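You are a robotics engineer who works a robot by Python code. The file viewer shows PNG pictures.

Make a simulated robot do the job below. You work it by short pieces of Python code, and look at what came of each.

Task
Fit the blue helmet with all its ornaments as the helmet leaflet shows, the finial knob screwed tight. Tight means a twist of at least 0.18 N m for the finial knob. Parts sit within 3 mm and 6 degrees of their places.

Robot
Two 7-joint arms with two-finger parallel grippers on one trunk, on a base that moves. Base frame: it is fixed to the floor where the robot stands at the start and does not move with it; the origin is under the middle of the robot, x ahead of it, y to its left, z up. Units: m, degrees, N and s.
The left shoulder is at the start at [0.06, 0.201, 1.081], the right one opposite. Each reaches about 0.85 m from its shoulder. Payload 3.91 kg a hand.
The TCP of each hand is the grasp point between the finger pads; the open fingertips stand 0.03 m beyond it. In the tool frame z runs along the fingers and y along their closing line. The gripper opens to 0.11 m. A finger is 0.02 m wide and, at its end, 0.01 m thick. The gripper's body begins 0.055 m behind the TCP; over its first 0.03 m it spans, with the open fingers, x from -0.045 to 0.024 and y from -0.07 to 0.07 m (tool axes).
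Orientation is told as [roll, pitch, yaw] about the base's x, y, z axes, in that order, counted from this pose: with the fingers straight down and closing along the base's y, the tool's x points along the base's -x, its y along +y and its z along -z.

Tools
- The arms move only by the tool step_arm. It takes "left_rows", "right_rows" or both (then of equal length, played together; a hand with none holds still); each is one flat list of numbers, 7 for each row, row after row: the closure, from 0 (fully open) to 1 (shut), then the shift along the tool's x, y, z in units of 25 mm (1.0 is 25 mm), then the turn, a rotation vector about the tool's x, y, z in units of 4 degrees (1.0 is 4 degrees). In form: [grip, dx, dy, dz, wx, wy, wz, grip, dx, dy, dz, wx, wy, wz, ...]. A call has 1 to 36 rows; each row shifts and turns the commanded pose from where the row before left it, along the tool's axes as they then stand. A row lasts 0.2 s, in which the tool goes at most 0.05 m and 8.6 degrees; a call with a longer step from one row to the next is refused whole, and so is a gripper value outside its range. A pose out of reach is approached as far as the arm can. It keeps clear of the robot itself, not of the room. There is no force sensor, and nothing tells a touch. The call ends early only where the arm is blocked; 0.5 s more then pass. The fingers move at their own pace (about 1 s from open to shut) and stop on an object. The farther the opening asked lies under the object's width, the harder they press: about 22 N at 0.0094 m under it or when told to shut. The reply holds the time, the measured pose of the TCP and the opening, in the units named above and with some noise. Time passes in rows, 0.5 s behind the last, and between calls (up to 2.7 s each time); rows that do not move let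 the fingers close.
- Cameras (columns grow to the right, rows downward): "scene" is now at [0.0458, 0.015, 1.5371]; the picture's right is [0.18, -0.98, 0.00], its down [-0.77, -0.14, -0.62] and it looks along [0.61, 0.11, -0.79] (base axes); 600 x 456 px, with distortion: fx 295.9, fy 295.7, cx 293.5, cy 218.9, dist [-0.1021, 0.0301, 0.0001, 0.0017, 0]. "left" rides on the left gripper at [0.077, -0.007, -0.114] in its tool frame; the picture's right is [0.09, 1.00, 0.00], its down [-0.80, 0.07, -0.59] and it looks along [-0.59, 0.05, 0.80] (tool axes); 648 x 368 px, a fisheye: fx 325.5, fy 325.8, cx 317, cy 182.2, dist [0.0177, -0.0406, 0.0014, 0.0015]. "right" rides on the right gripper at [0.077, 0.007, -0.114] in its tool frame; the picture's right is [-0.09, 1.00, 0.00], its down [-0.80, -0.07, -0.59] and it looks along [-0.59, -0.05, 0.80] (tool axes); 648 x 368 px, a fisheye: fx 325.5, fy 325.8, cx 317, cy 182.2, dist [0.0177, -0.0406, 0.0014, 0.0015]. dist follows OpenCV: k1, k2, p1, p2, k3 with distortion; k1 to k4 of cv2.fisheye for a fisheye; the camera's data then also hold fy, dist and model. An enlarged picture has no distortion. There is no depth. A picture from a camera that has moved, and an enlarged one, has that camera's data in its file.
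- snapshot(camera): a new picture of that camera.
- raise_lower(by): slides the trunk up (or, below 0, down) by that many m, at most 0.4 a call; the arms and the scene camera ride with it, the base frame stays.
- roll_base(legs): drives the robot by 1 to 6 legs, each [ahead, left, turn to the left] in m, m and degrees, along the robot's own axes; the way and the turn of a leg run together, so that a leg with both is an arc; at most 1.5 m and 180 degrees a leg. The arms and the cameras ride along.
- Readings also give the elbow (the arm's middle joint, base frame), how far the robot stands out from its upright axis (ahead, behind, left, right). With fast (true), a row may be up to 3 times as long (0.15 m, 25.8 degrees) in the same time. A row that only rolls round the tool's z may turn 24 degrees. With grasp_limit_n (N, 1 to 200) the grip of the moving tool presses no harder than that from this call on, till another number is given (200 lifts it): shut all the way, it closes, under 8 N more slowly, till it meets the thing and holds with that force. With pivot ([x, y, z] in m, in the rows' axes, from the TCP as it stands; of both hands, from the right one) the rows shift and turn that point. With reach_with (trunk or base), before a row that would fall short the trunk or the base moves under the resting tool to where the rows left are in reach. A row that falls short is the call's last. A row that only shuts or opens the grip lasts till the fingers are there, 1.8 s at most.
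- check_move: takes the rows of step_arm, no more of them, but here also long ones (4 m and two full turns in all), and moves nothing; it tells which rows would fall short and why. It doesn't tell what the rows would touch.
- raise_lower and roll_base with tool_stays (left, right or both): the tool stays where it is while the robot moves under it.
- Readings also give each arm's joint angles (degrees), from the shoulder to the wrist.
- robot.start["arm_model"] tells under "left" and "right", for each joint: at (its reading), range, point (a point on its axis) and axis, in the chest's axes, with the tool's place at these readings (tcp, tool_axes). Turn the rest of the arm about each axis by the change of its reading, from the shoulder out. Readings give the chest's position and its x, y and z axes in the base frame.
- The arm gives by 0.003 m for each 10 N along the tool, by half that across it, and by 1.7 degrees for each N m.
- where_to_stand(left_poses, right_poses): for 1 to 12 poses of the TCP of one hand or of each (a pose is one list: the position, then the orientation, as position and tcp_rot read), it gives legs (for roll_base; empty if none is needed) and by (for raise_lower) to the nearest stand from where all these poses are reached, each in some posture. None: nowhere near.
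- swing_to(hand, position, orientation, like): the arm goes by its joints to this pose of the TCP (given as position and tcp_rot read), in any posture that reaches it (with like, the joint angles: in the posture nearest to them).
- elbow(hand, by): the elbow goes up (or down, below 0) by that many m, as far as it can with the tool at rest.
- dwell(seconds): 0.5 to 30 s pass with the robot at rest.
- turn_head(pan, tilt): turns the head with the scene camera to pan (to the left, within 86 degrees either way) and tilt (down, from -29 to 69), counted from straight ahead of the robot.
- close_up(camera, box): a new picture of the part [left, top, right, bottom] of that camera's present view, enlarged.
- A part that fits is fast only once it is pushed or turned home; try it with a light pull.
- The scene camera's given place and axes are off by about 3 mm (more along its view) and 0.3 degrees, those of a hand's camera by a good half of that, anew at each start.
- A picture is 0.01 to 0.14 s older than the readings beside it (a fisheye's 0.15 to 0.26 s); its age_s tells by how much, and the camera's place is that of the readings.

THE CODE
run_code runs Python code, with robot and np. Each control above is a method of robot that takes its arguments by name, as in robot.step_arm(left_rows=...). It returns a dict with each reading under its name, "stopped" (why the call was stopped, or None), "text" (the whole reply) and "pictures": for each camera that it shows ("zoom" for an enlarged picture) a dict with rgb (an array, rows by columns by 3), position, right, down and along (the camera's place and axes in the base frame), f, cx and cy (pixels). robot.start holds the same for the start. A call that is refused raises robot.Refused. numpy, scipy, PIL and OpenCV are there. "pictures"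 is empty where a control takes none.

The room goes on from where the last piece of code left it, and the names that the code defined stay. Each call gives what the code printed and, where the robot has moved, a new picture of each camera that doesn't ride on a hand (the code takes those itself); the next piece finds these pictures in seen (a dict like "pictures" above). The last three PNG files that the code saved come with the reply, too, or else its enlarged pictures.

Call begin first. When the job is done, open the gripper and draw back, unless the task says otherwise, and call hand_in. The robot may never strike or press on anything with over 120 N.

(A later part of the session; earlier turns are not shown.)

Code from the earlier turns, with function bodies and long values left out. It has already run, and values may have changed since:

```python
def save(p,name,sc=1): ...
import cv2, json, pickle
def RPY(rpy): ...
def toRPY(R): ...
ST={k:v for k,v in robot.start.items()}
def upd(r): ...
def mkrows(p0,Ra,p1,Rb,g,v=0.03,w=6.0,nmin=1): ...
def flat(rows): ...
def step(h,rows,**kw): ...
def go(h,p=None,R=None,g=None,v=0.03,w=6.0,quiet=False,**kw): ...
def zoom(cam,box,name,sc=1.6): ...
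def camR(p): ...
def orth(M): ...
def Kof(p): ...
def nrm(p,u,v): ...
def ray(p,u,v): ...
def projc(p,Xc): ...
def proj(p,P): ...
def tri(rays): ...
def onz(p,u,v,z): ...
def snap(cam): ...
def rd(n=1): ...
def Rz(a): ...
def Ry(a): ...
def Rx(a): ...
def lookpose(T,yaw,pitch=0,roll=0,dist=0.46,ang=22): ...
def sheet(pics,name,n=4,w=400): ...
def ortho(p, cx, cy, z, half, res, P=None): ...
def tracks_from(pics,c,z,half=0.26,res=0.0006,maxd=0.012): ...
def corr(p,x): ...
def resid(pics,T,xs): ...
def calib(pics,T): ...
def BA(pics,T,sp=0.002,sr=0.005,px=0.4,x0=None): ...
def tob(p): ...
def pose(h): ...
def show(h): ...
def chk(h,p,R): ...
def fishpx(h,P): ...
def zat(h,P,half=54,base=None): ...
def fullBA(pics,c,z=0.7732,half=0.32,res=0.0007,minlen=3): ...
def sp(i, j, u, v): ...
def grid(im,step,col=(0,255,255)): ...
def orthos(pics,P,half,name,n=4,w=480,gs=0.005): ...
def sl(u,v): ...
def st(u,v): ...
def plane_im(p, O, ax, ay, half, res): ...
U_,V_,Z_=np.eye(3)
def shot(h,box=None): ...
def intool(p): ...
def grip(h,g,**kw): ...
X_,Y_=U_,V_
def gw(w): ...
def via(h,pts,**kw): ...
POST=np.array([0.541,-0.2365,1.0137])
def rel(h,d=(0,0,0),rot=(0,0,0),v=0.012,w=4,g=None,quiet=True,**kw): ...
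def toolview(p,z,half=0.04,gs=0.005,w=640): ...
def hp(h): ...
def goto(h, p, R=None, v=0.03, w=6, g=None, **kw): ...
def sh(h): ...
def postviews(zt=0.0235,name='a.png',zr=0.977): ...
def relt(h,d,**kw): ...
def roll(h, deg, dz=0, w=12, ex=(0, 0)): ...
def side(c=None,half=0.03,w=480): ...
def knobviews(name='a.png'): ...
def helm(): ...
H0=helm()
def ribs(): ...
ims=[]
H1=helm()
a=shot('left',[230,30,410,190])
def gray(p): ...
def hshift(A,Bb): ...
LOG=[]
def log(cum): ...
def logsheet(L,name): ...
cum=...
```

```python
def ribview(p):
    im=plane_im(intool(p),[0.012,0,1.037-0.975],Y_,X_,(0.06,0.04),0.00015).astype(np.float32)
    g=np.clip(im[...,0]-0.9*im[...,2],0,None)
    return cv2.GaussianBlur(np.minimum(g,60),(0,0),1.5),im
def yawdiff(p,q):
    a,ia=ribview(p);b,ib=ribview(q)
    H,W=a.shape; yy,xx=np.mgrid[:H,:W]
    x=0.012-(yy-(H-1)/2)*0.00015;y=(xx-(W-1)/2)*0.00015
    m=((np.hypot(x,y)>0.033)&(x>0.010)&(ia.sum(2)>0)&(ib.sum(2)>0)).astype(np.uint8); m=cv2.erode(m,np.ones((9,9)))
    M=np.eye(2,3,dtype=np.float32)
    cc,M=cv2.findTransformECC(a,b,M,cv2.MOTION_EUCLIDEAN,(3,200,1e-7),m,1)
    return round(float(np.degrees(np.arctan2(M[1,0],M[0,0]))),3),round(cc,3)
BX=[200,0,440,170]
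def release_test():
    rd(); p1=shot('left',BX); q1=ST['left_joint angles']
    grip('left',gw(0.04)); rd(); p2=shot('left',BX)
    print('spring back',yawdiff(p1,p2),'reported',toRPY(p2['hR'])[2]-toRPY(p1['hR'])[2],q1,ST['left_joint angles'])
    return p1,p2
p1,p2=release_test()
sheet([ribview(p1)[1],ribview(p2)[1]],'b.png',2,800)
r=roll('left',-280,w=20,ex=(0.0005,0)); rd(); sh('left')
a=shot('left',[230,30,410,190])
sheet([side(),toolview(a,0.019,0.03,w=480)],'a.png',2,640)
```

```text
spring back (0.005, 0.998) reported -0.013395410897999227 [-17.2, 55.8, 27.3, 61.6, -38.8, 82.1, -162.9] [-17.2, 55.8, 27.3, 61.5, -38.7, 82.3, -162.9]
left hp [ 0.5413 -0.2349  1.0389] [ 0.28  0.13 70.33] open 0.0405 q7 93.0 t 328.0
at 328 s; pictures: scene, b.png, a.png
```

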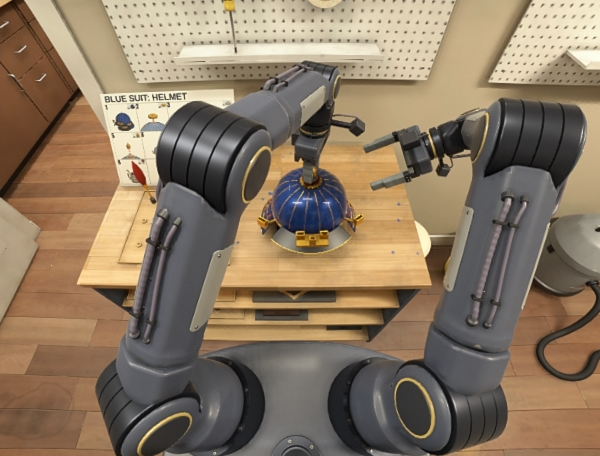

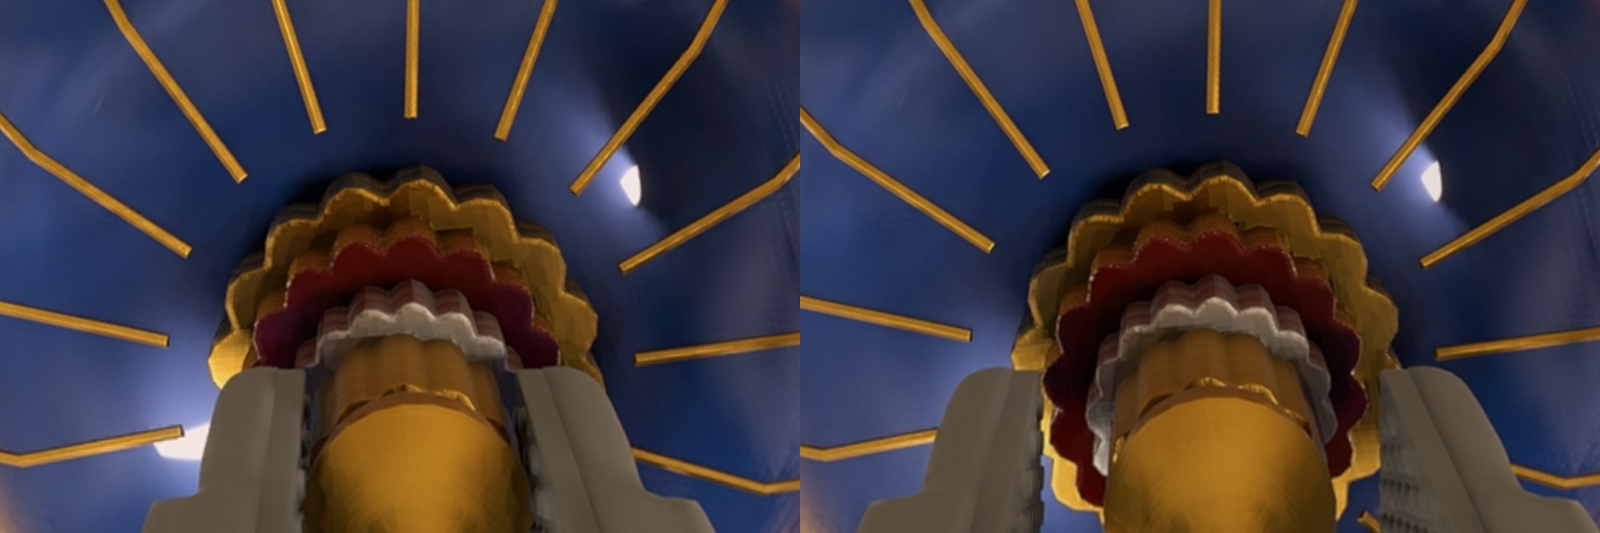

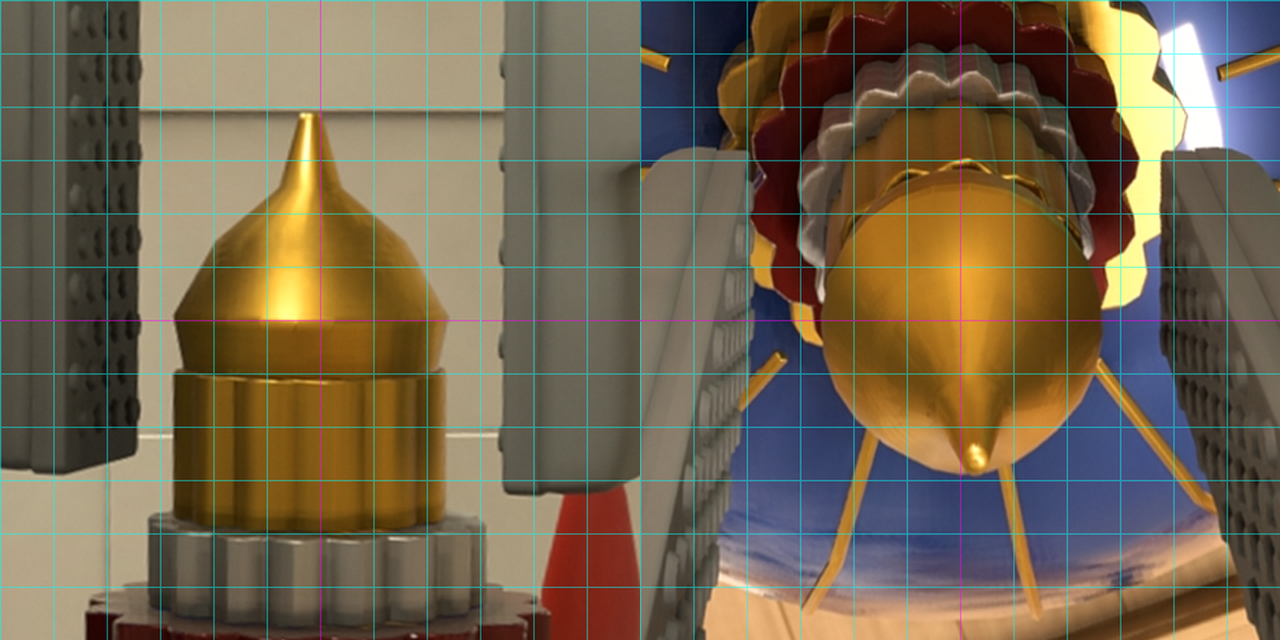

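```python
rel('left',[0,0,-0.0015]); grip('left',1.0)
LOG=[];cum=0; log(cum)
for d in (10,10,10,10):
    r=roll('left',d,w=4,ex=(0.0005,0)); cum+=d
    lag,hs=log(cum); print(ST['left_joint angles'])
    if r['stopped'] or lag>0.9 or np.abs(hs).max()>2.5: break
logsheet(LOG[-5:],'a.png')
```

```text
0 yaw 70.54 lag 0.00 open 0.0247 helm [ 0.39 -0.03] [ 0.542  -0.2347  1.0373]
10 yaw 60.61 lag 0.07 open 0.0247 helm [ 0.33 -0.14] [ 0.5412 -0.2349  1.0364]
[-43.5, 56.0, -27.7, 61.6, 4.8, 74.9, 84.2]
20 yaw 50.28 lag -0.26 open 0.0247 helm [ 0.36 -0.2 ] [ 0.5421 -0.2356  1.037 ]
[-42.4, 55.6, -25.4, 61.6, 2.9, 74.8, 74.9]
30 yaw 40.59 lag 0.05 open 0.0247 helm [ 0.44 -0.21] [ 0.5423 -0.2347  1.0362]
[-41.5, 55.2, -23.3, 61.6, 1.0, 74.8, 66.2]
40 yaw 30.68 lag 0.14 open 0.0247 helm [ 0.35 -0.2 ] [ 0.541  -0.2359  1.036 ]
[-40.5, 54.9, -21.1, 61.6, -0.8, 74.8, 57.4]
at 335 s; pictures: scene, a.png
```

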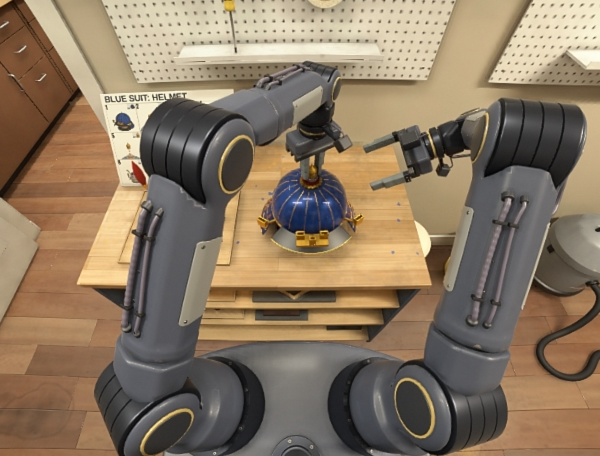

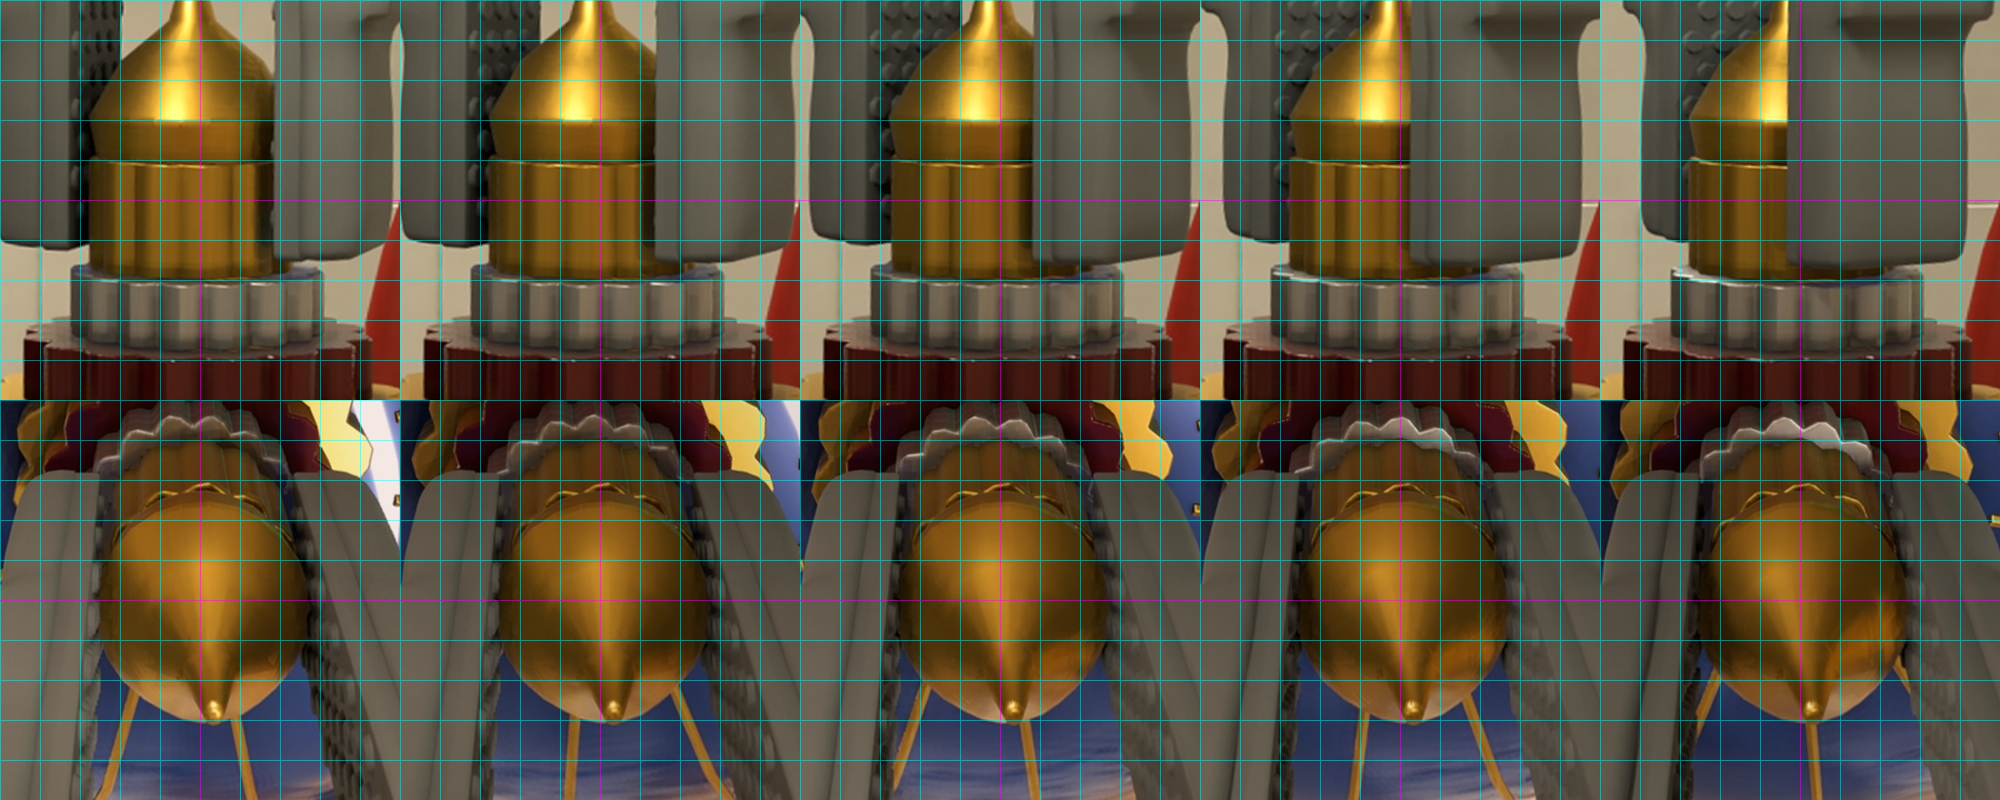

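```python
for d in (8,8,8):
    r=roll('left',d,w=4,ex=(0.0005,0)); cum+=d
    lag,hs=log(cum); print(ST['left_joint angles'])
    if r['stopped'] or lag>0.9 or np.abs(hs).max()>2.5: break
logsheet(LOG[-5:],'a.png')
def ribstrip(L,name):
    sheet([grid(plane_im(intool(l['a']),[0.011,0,0.024],Y_,X_,(0.02,0.007),0.00005),40) for l in L],name,2,800)
ribstrip(LOG[-8:],'b.png')
```

```text
48 yaw 22.49 lag -0.05 open 0.0247 helm [ 0.24 -0.22] [ 0.542  -0.2343  1.0364]
[-39.6, 54.7, -19.3, 61.5, -2.3, 74.8, 50.0]
56 yaw 14.46 lag -0.08 open 0.0247 helm [ 0.34 -0.27] [ 0.5408 -0.2358  1.0354]
[-38.7, 54.4, -17.5, 61.5, -3.7, 74.9, 42.7]
64 yaw 6.55 lag 0.01 open 0.0247 helm [ 0.35 -0.28] [ 0.5411 -0.235   1.0363]
[-37.9, 54.3, -15.8, 61.4, -5.1, 75.0, 35.7]
at 339 s; pictures: scene, a.png, b.png
```

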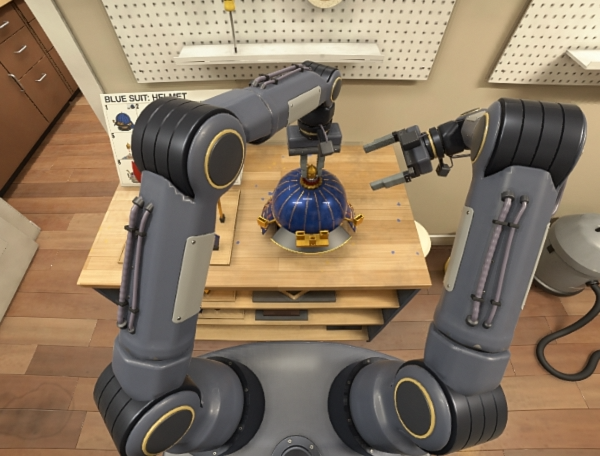

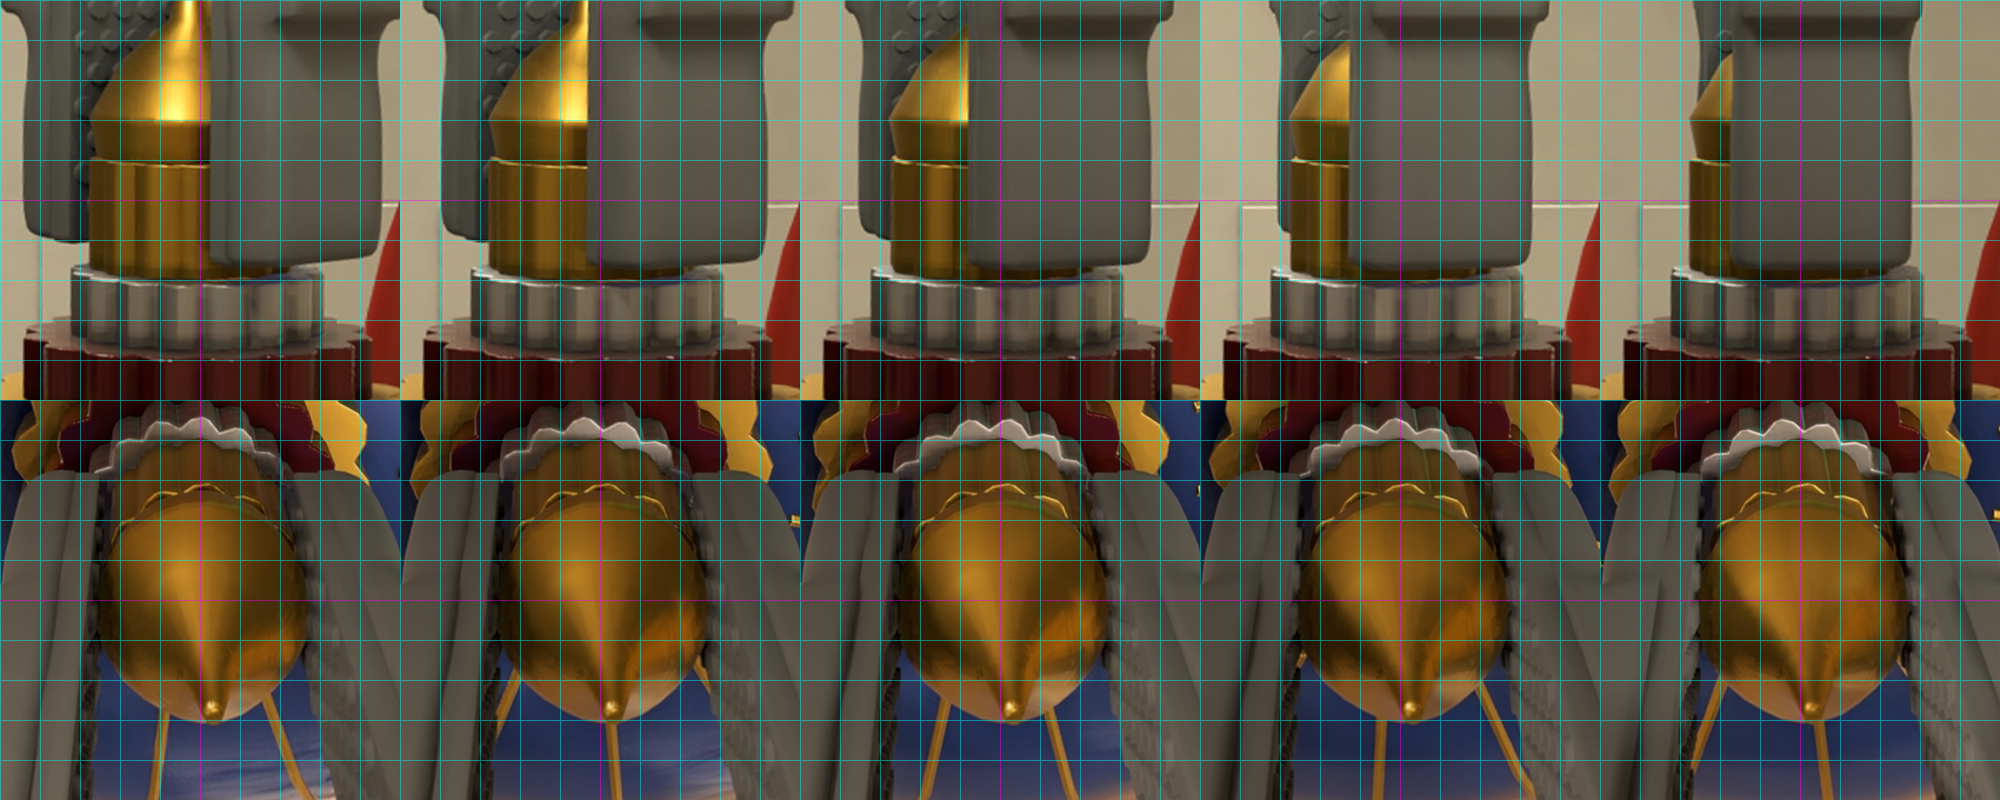

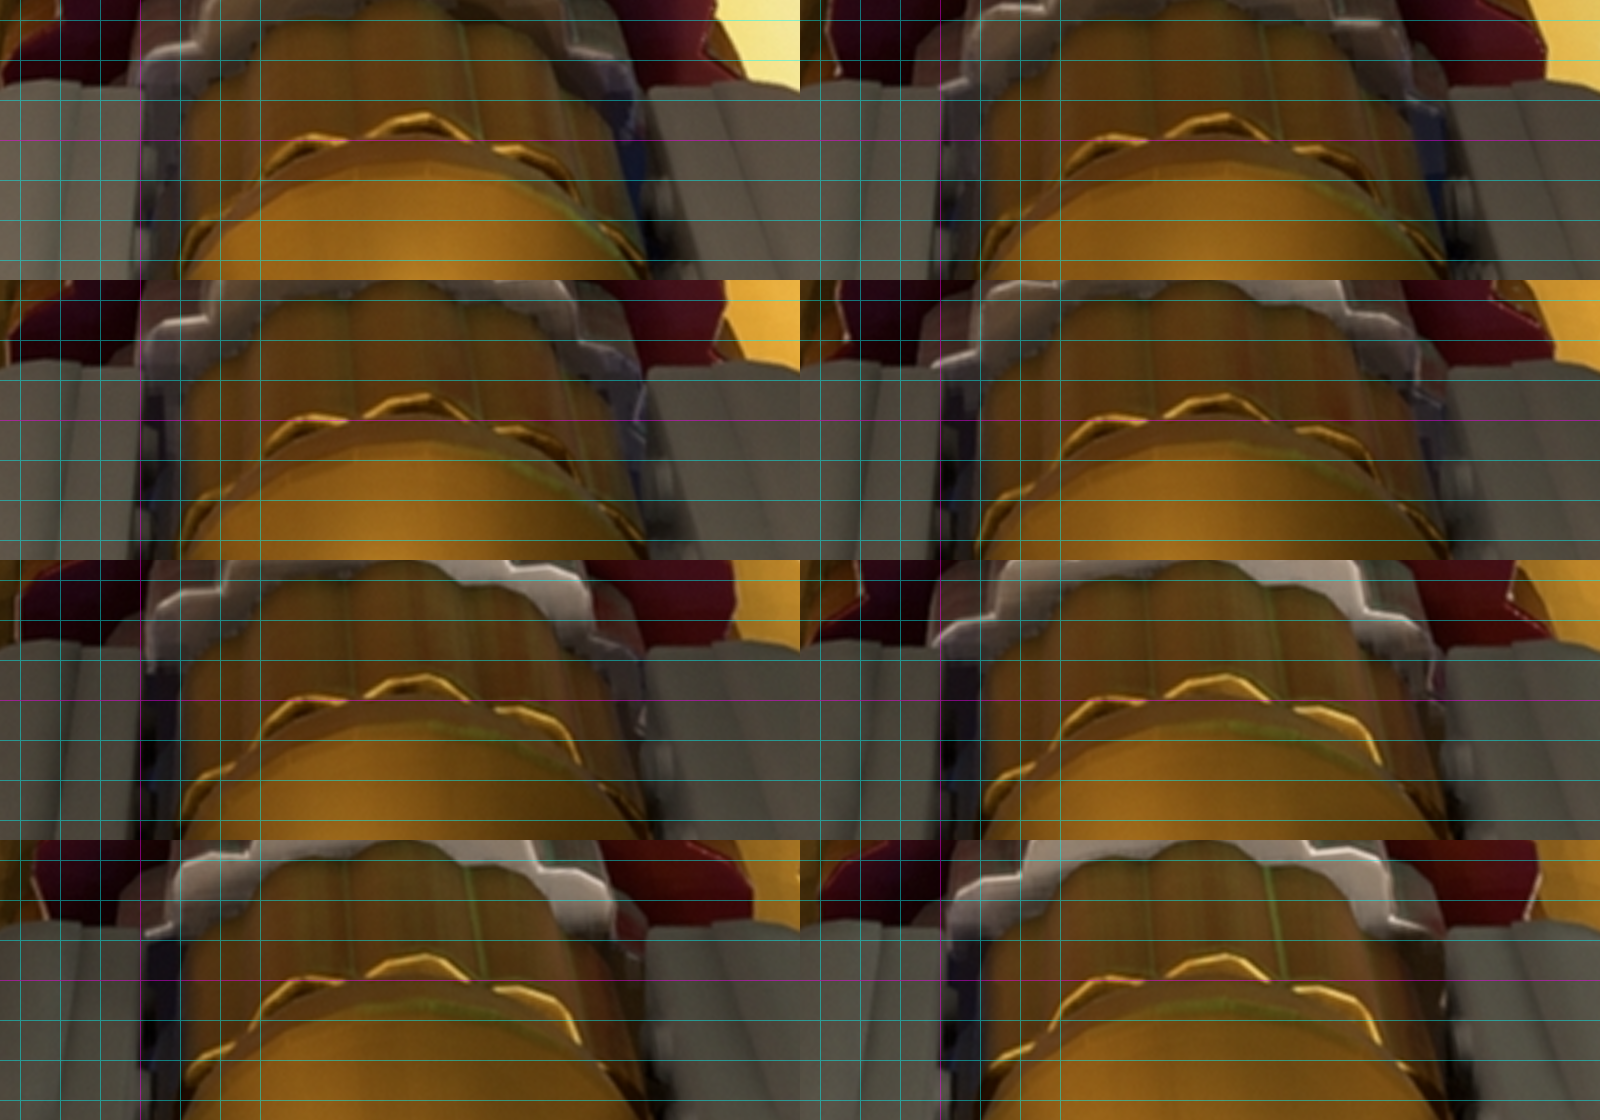

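```python
for d in (10,10,10,10,10,10):
    r=roll('left',d,w=4,ex=(0.0005,0)); cum+=d
    lag,hs=log(cum)
    if r['stopped'] or lag>0.6 or np.abs(hs).max()>2.5 or abs(ST['left_opening']-0.0247)>0.00025: break
logsheet(LOG[-5:],'a.png'); ribstrip(LOG[-6:],'b.png')
```

```text
74 yaw -3.48 lag -0.02 open 0.0247 helm [ 0.38 -0.33] [ 0.5425 -0.2359  1.0373]
84 yaw -13.46 lag 0.00 open 0.0247 helm [ 0.39 -0.43] [ 0.5413 -0.235   1.0373]
94 yaw -23.58 lag -0.12 open 0.0247 helm [ 0.32 -0.56] [ 0.5414 -0.2356  1.0364]
104 yaw -33.24 lag 0.22 open 0.0247 helm [ 0.97 -0.04] [ 0.5415 -0.2348  1.0355]
114 yaw -43.47 lag -0.01 open 0.0247 helm [ 0.91 -0.05] [ 0.5423 -0.235   1.0369]
124 yaw -53.23 lag 0.23 open 0.0247 helm [0.53 0.04] [ 0.5417 -0.2353  1.0362]
at 347 s; pictures: scene, a.png, b.png
```

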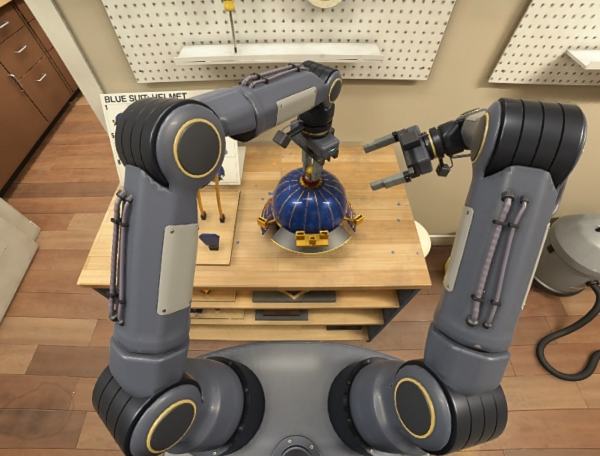

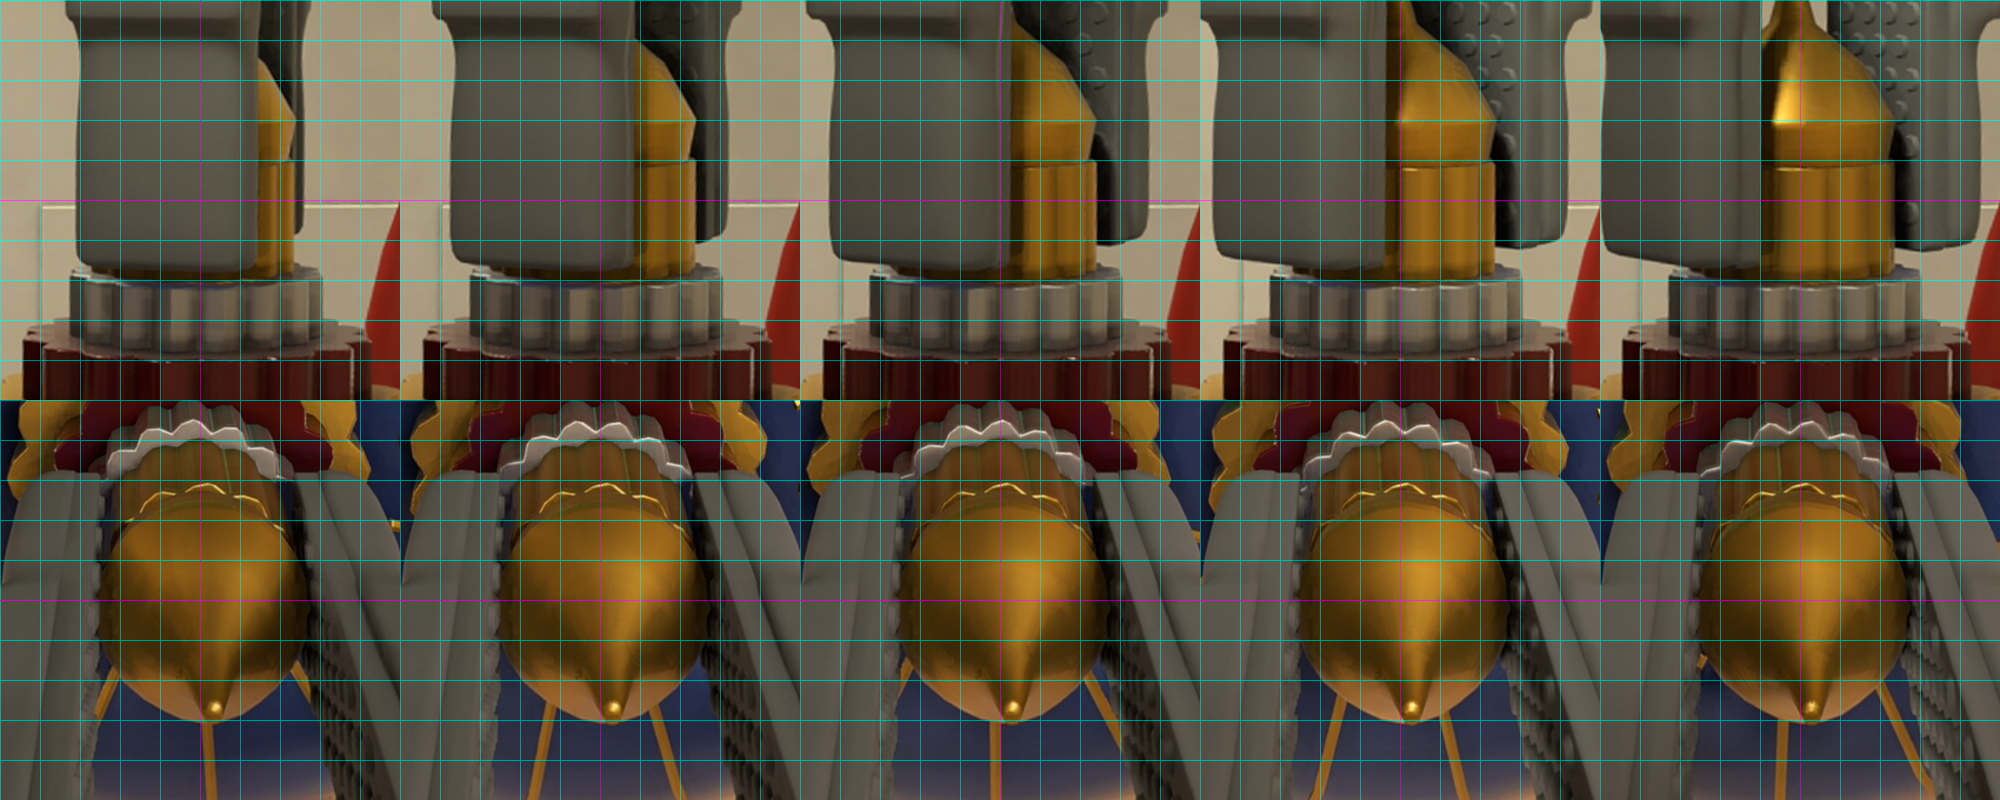

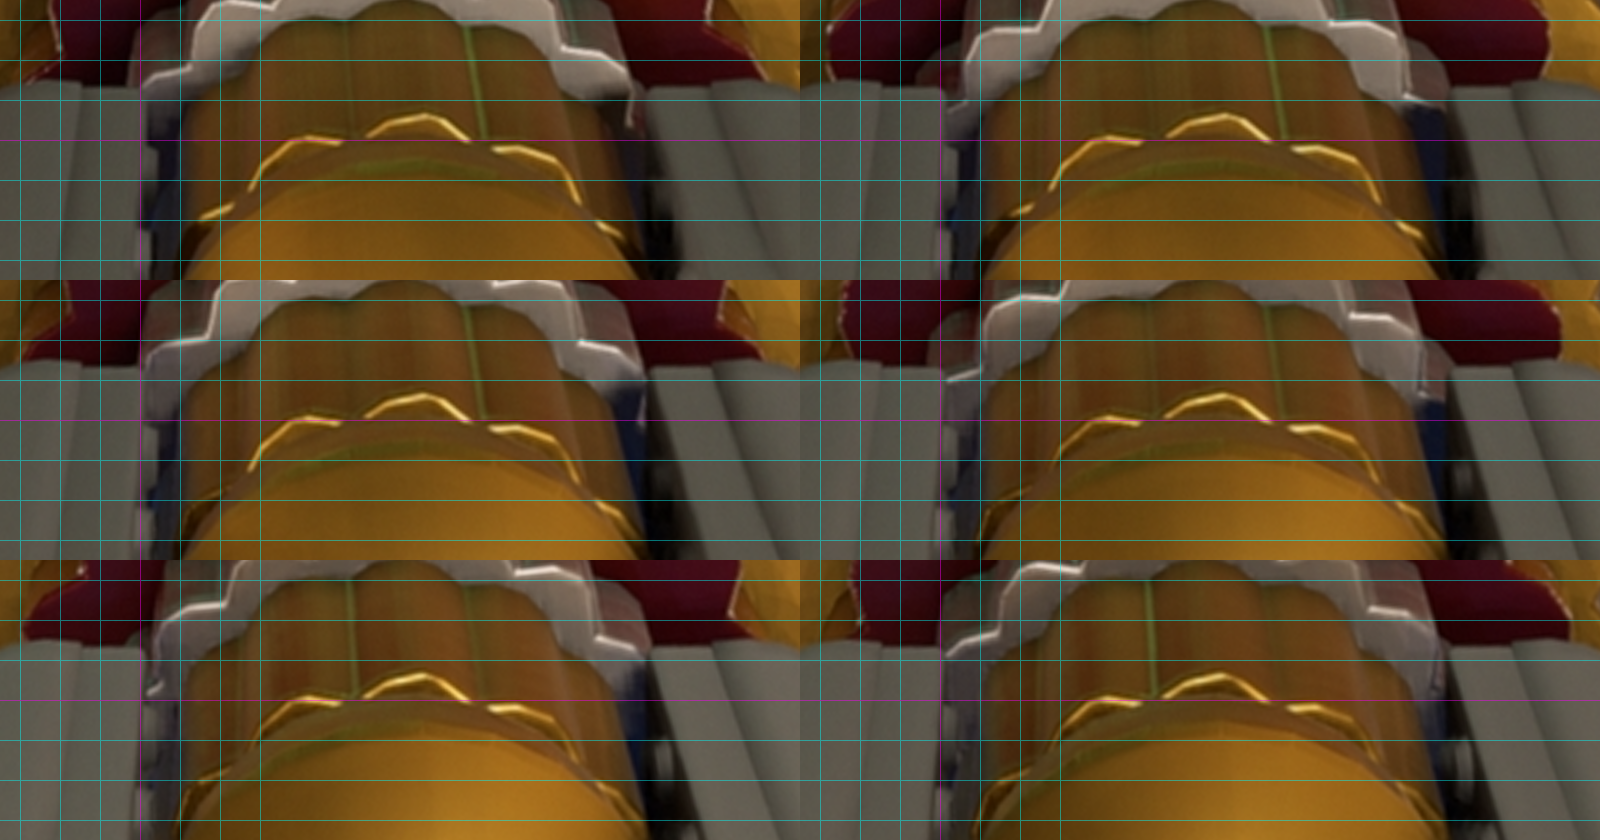

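```python
p1,p2=release_test()
sheet([ribview(p1)[1],ribview(p2)[1]],'b.png',2,800)
sheet([side()],'a.png',1,640)
```

```text
spring back (0.031, 0.999) reported -0.015220716217939412 [-31.6, 53.4, -2.8, 61.5, -15.4, 75.9, -18.6] [-31.5, 53.4, -2.8, 61.5, -15.4, 76.1, -18.7]
at 349 s; pictures: scene, b.png, a.png
```

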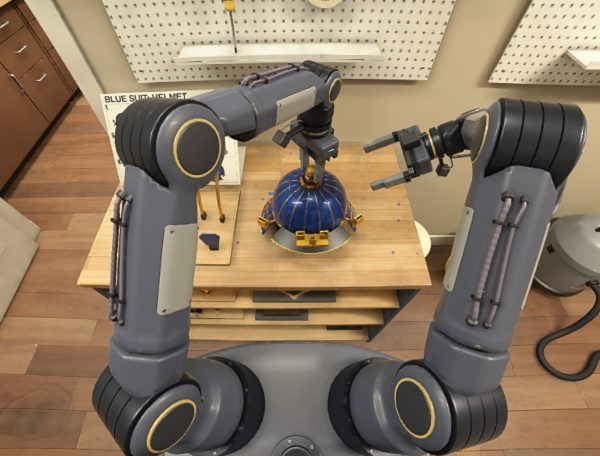

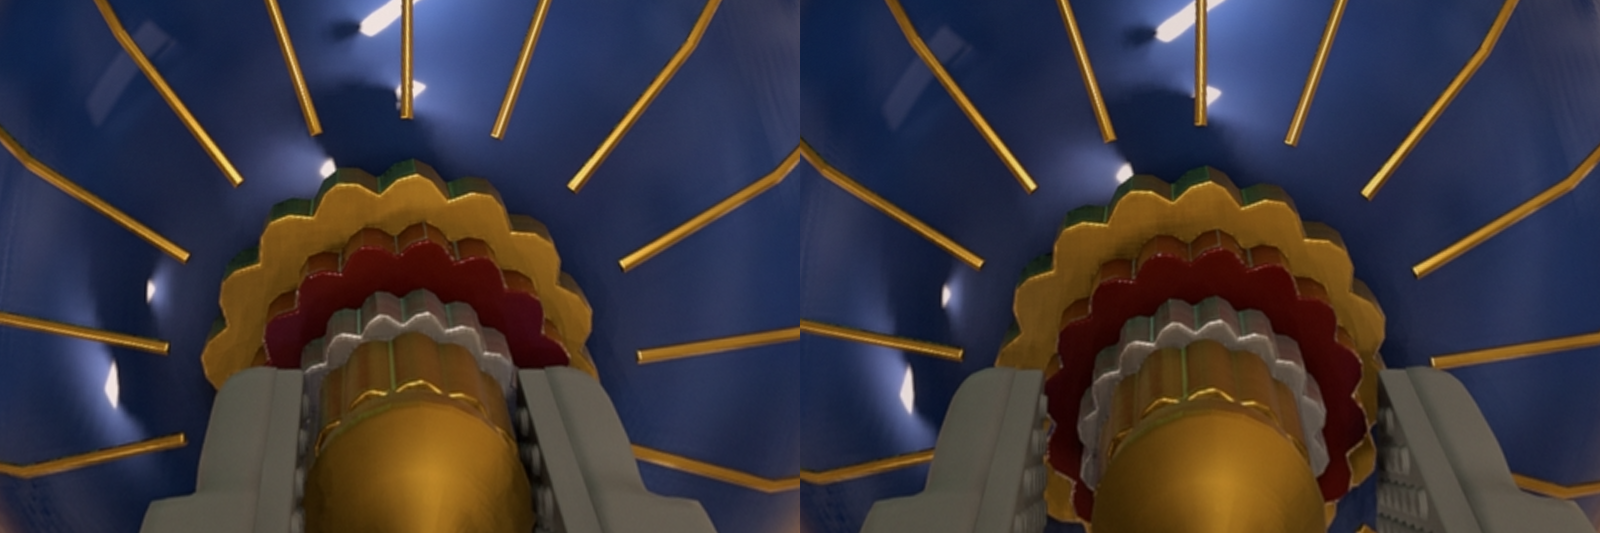

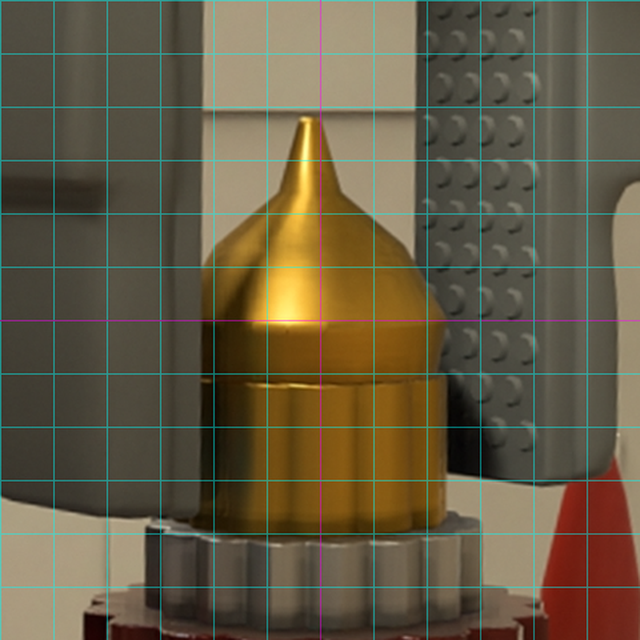

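```python
relt('left',[-0.0005,-0.0008,-0.0007]); grip('left',1.0)
LOG=[];cum=0; log(cum); o0=ST['left_opening']
for d in (10,10,10,10,10):
    r=roll('left',d,w=4,ex=(0.0005,0)); cum+=d
    lag,hs=log(cum)
    if r['stopped'] or lag>0.6 or np.abs(hs).max()>2.5 or abs(ST['left_opening']-o0)>0.00025: break
logsheet(LOG[-5:],'a.png'); ribstrip(LOG[-6:],'b.png')
```

```text
0 yaw -53.48 lag 0.00 open 0.0246 helm [ 0.61 -0.49] [ 0.541  -0.235   1.0374]
10 yaw -63.13 lag 0.35 open 0.0245 helm [ 0.37 -0.9 ] [ 0.5415 -0.2342  1.0372]
20 yaw -73.27 lag 0.21 open 0.0247 helm [ 0.36 -0.24] [ 0.5409 -0.2359  1.037 ]
30 yaw -83.21 lag 0.27 open 0.0244 helm [ 0.38 -0.13] [ 0.5409 -0.2357  1.0375]
40 yaw -93.48 lag 0.00 open 0.0245 helm [ 0.4  -0.11] [ 0.5417 -0.2356  1.037 ]
50 yaw -103.01 lag 0.47 open 0.0245 helm [0.32 0.03] [ 0.5413 -0.2351  1.0375]
at 358 s; pictures: scene, a.png, b.png
```

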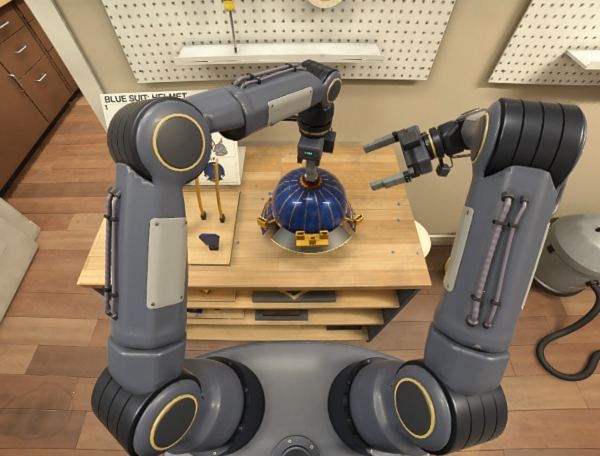

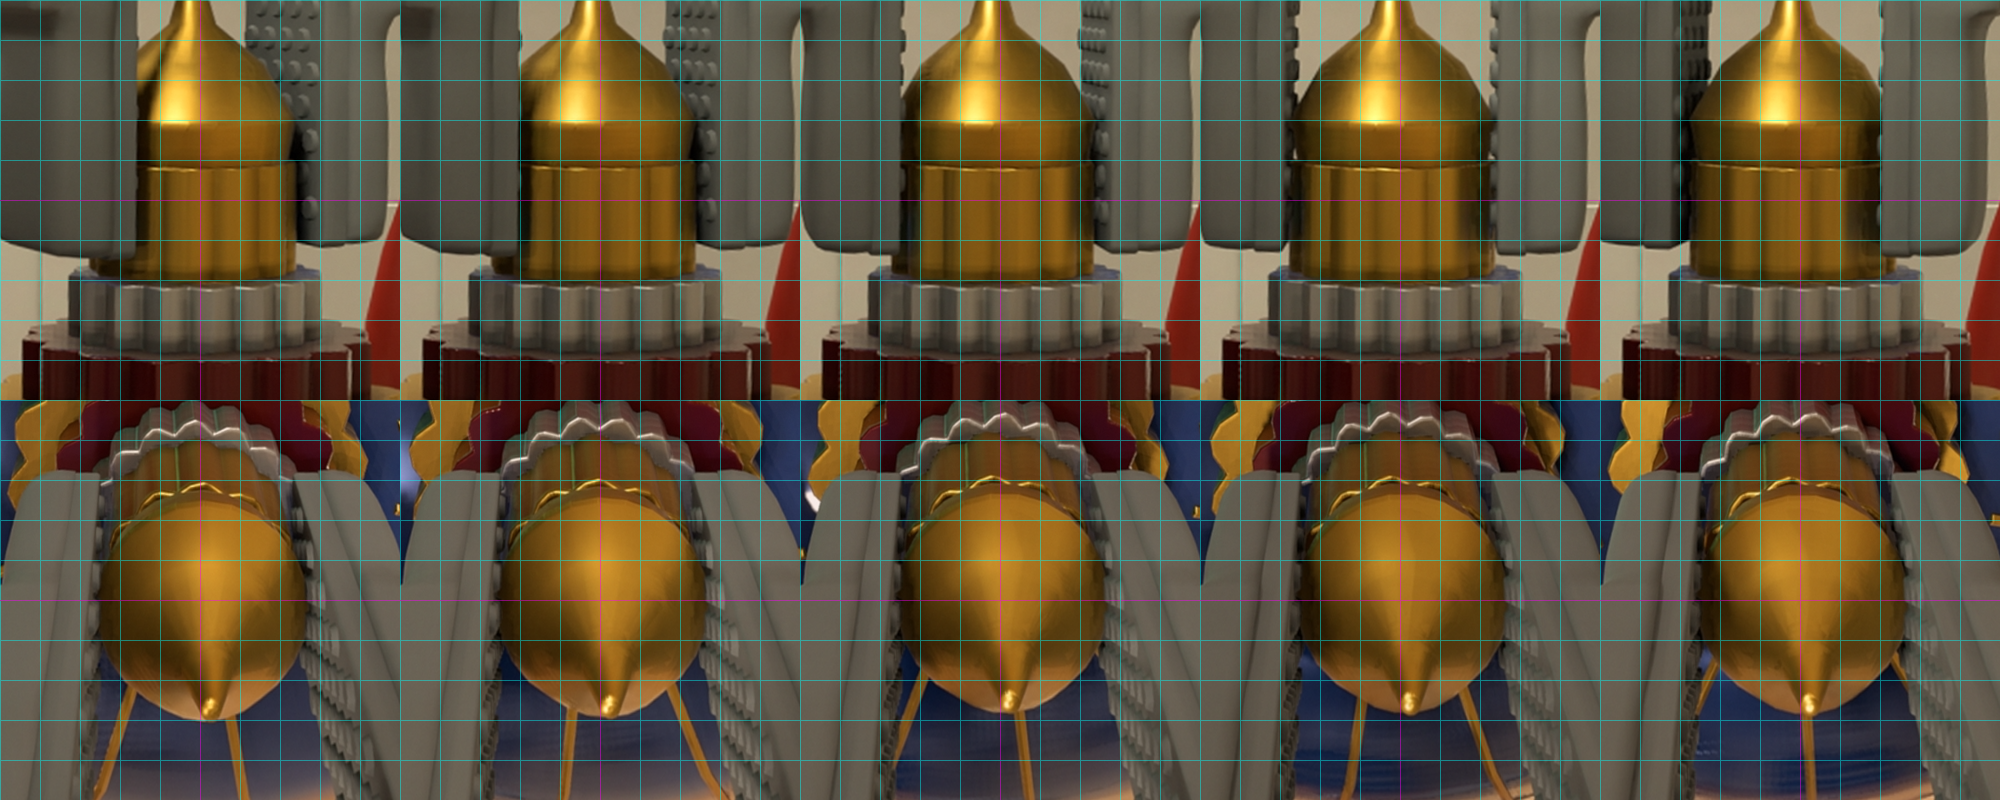

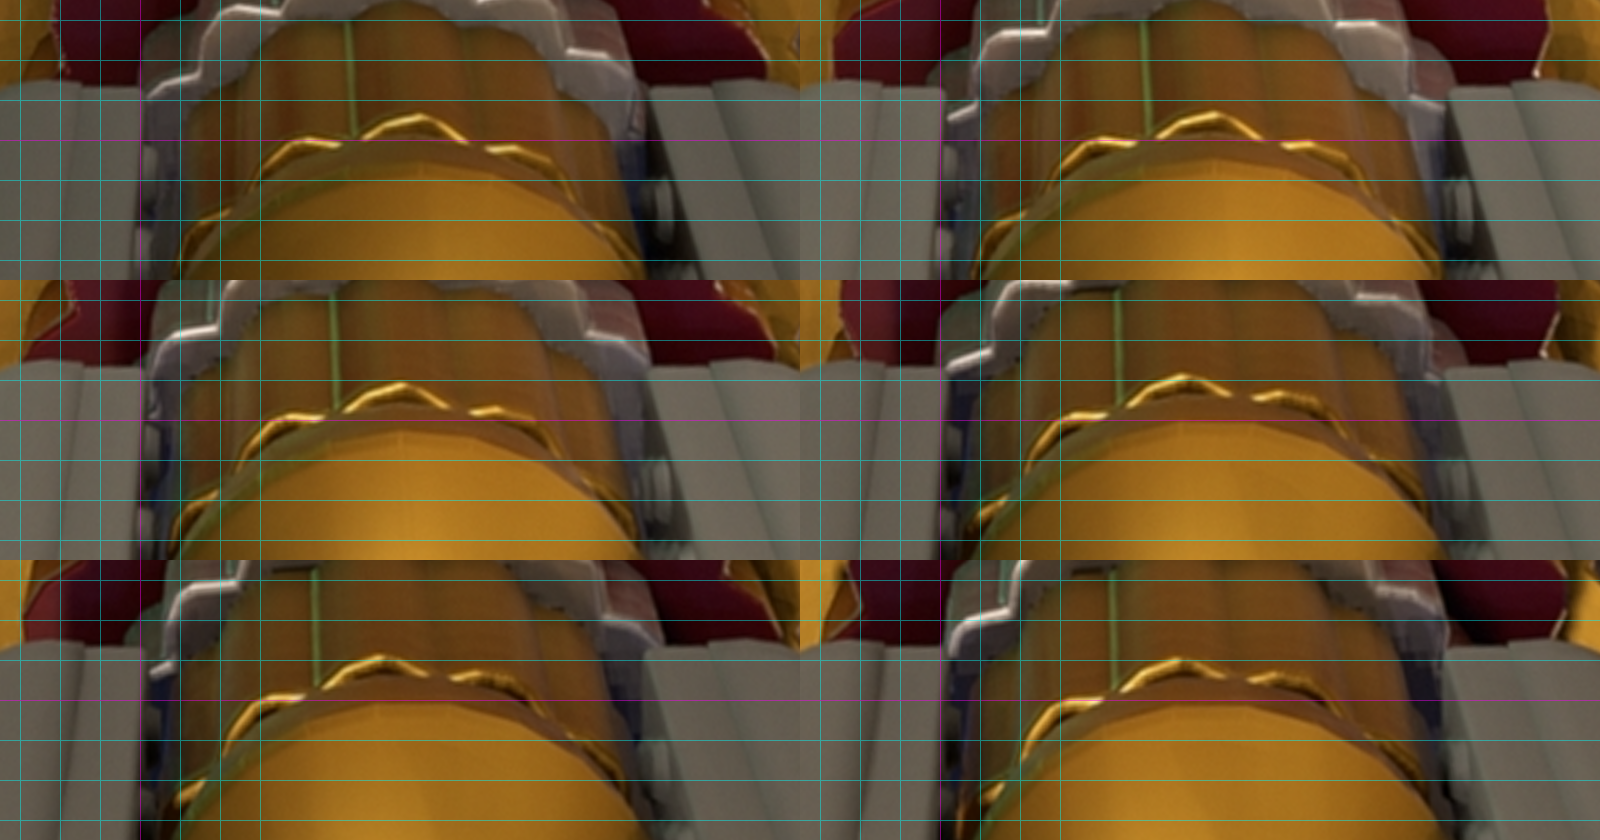

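```python
o0=ST['left_opening']
for d in (8,8,8,8):
    r=roll('left',d,w=4,ex=(0.001,0)); cum+=d
    lag,hs=log(cum)
    if r['stopped'] or lag>0.8 or np.abs(hs).max()>2.5 or abs(ST['left_opening']-o0)>0.00025: break
ribstrip(LOG[-6:],'b.png')
p1,p2=release_test()
sheet([ribview(p1)[1],ribview(p2)[1]],'a.png',2,800)
```

```text
58 yaw -111.16 lag 0.33 open 0.0244 helm [ 0.49 -0.7 ] [ 0.5399 -0.2343  1.0377]
66 yaw -119.11 lag 0.37 open 0.0243 helm [ 0.96 -0.04] [ 0.5406 -0.2342  1.0379]
74 yaw -126.96 lag 0.52 open 0.0248 helm [0.89 0.02] [ 0.5406 -0.2351  1.0377]
spring back (-0.034, 0.999) reported -0.08350035511422504 [-24.3, 53.7, 12.2, 61.7, -27.2, 78.3, -86.2] [-24.3, 53.7, 12.2, 61.7, -27.1, 78.4, -86.2]
at 363 s; pictures: scene, b.png, a.png
```

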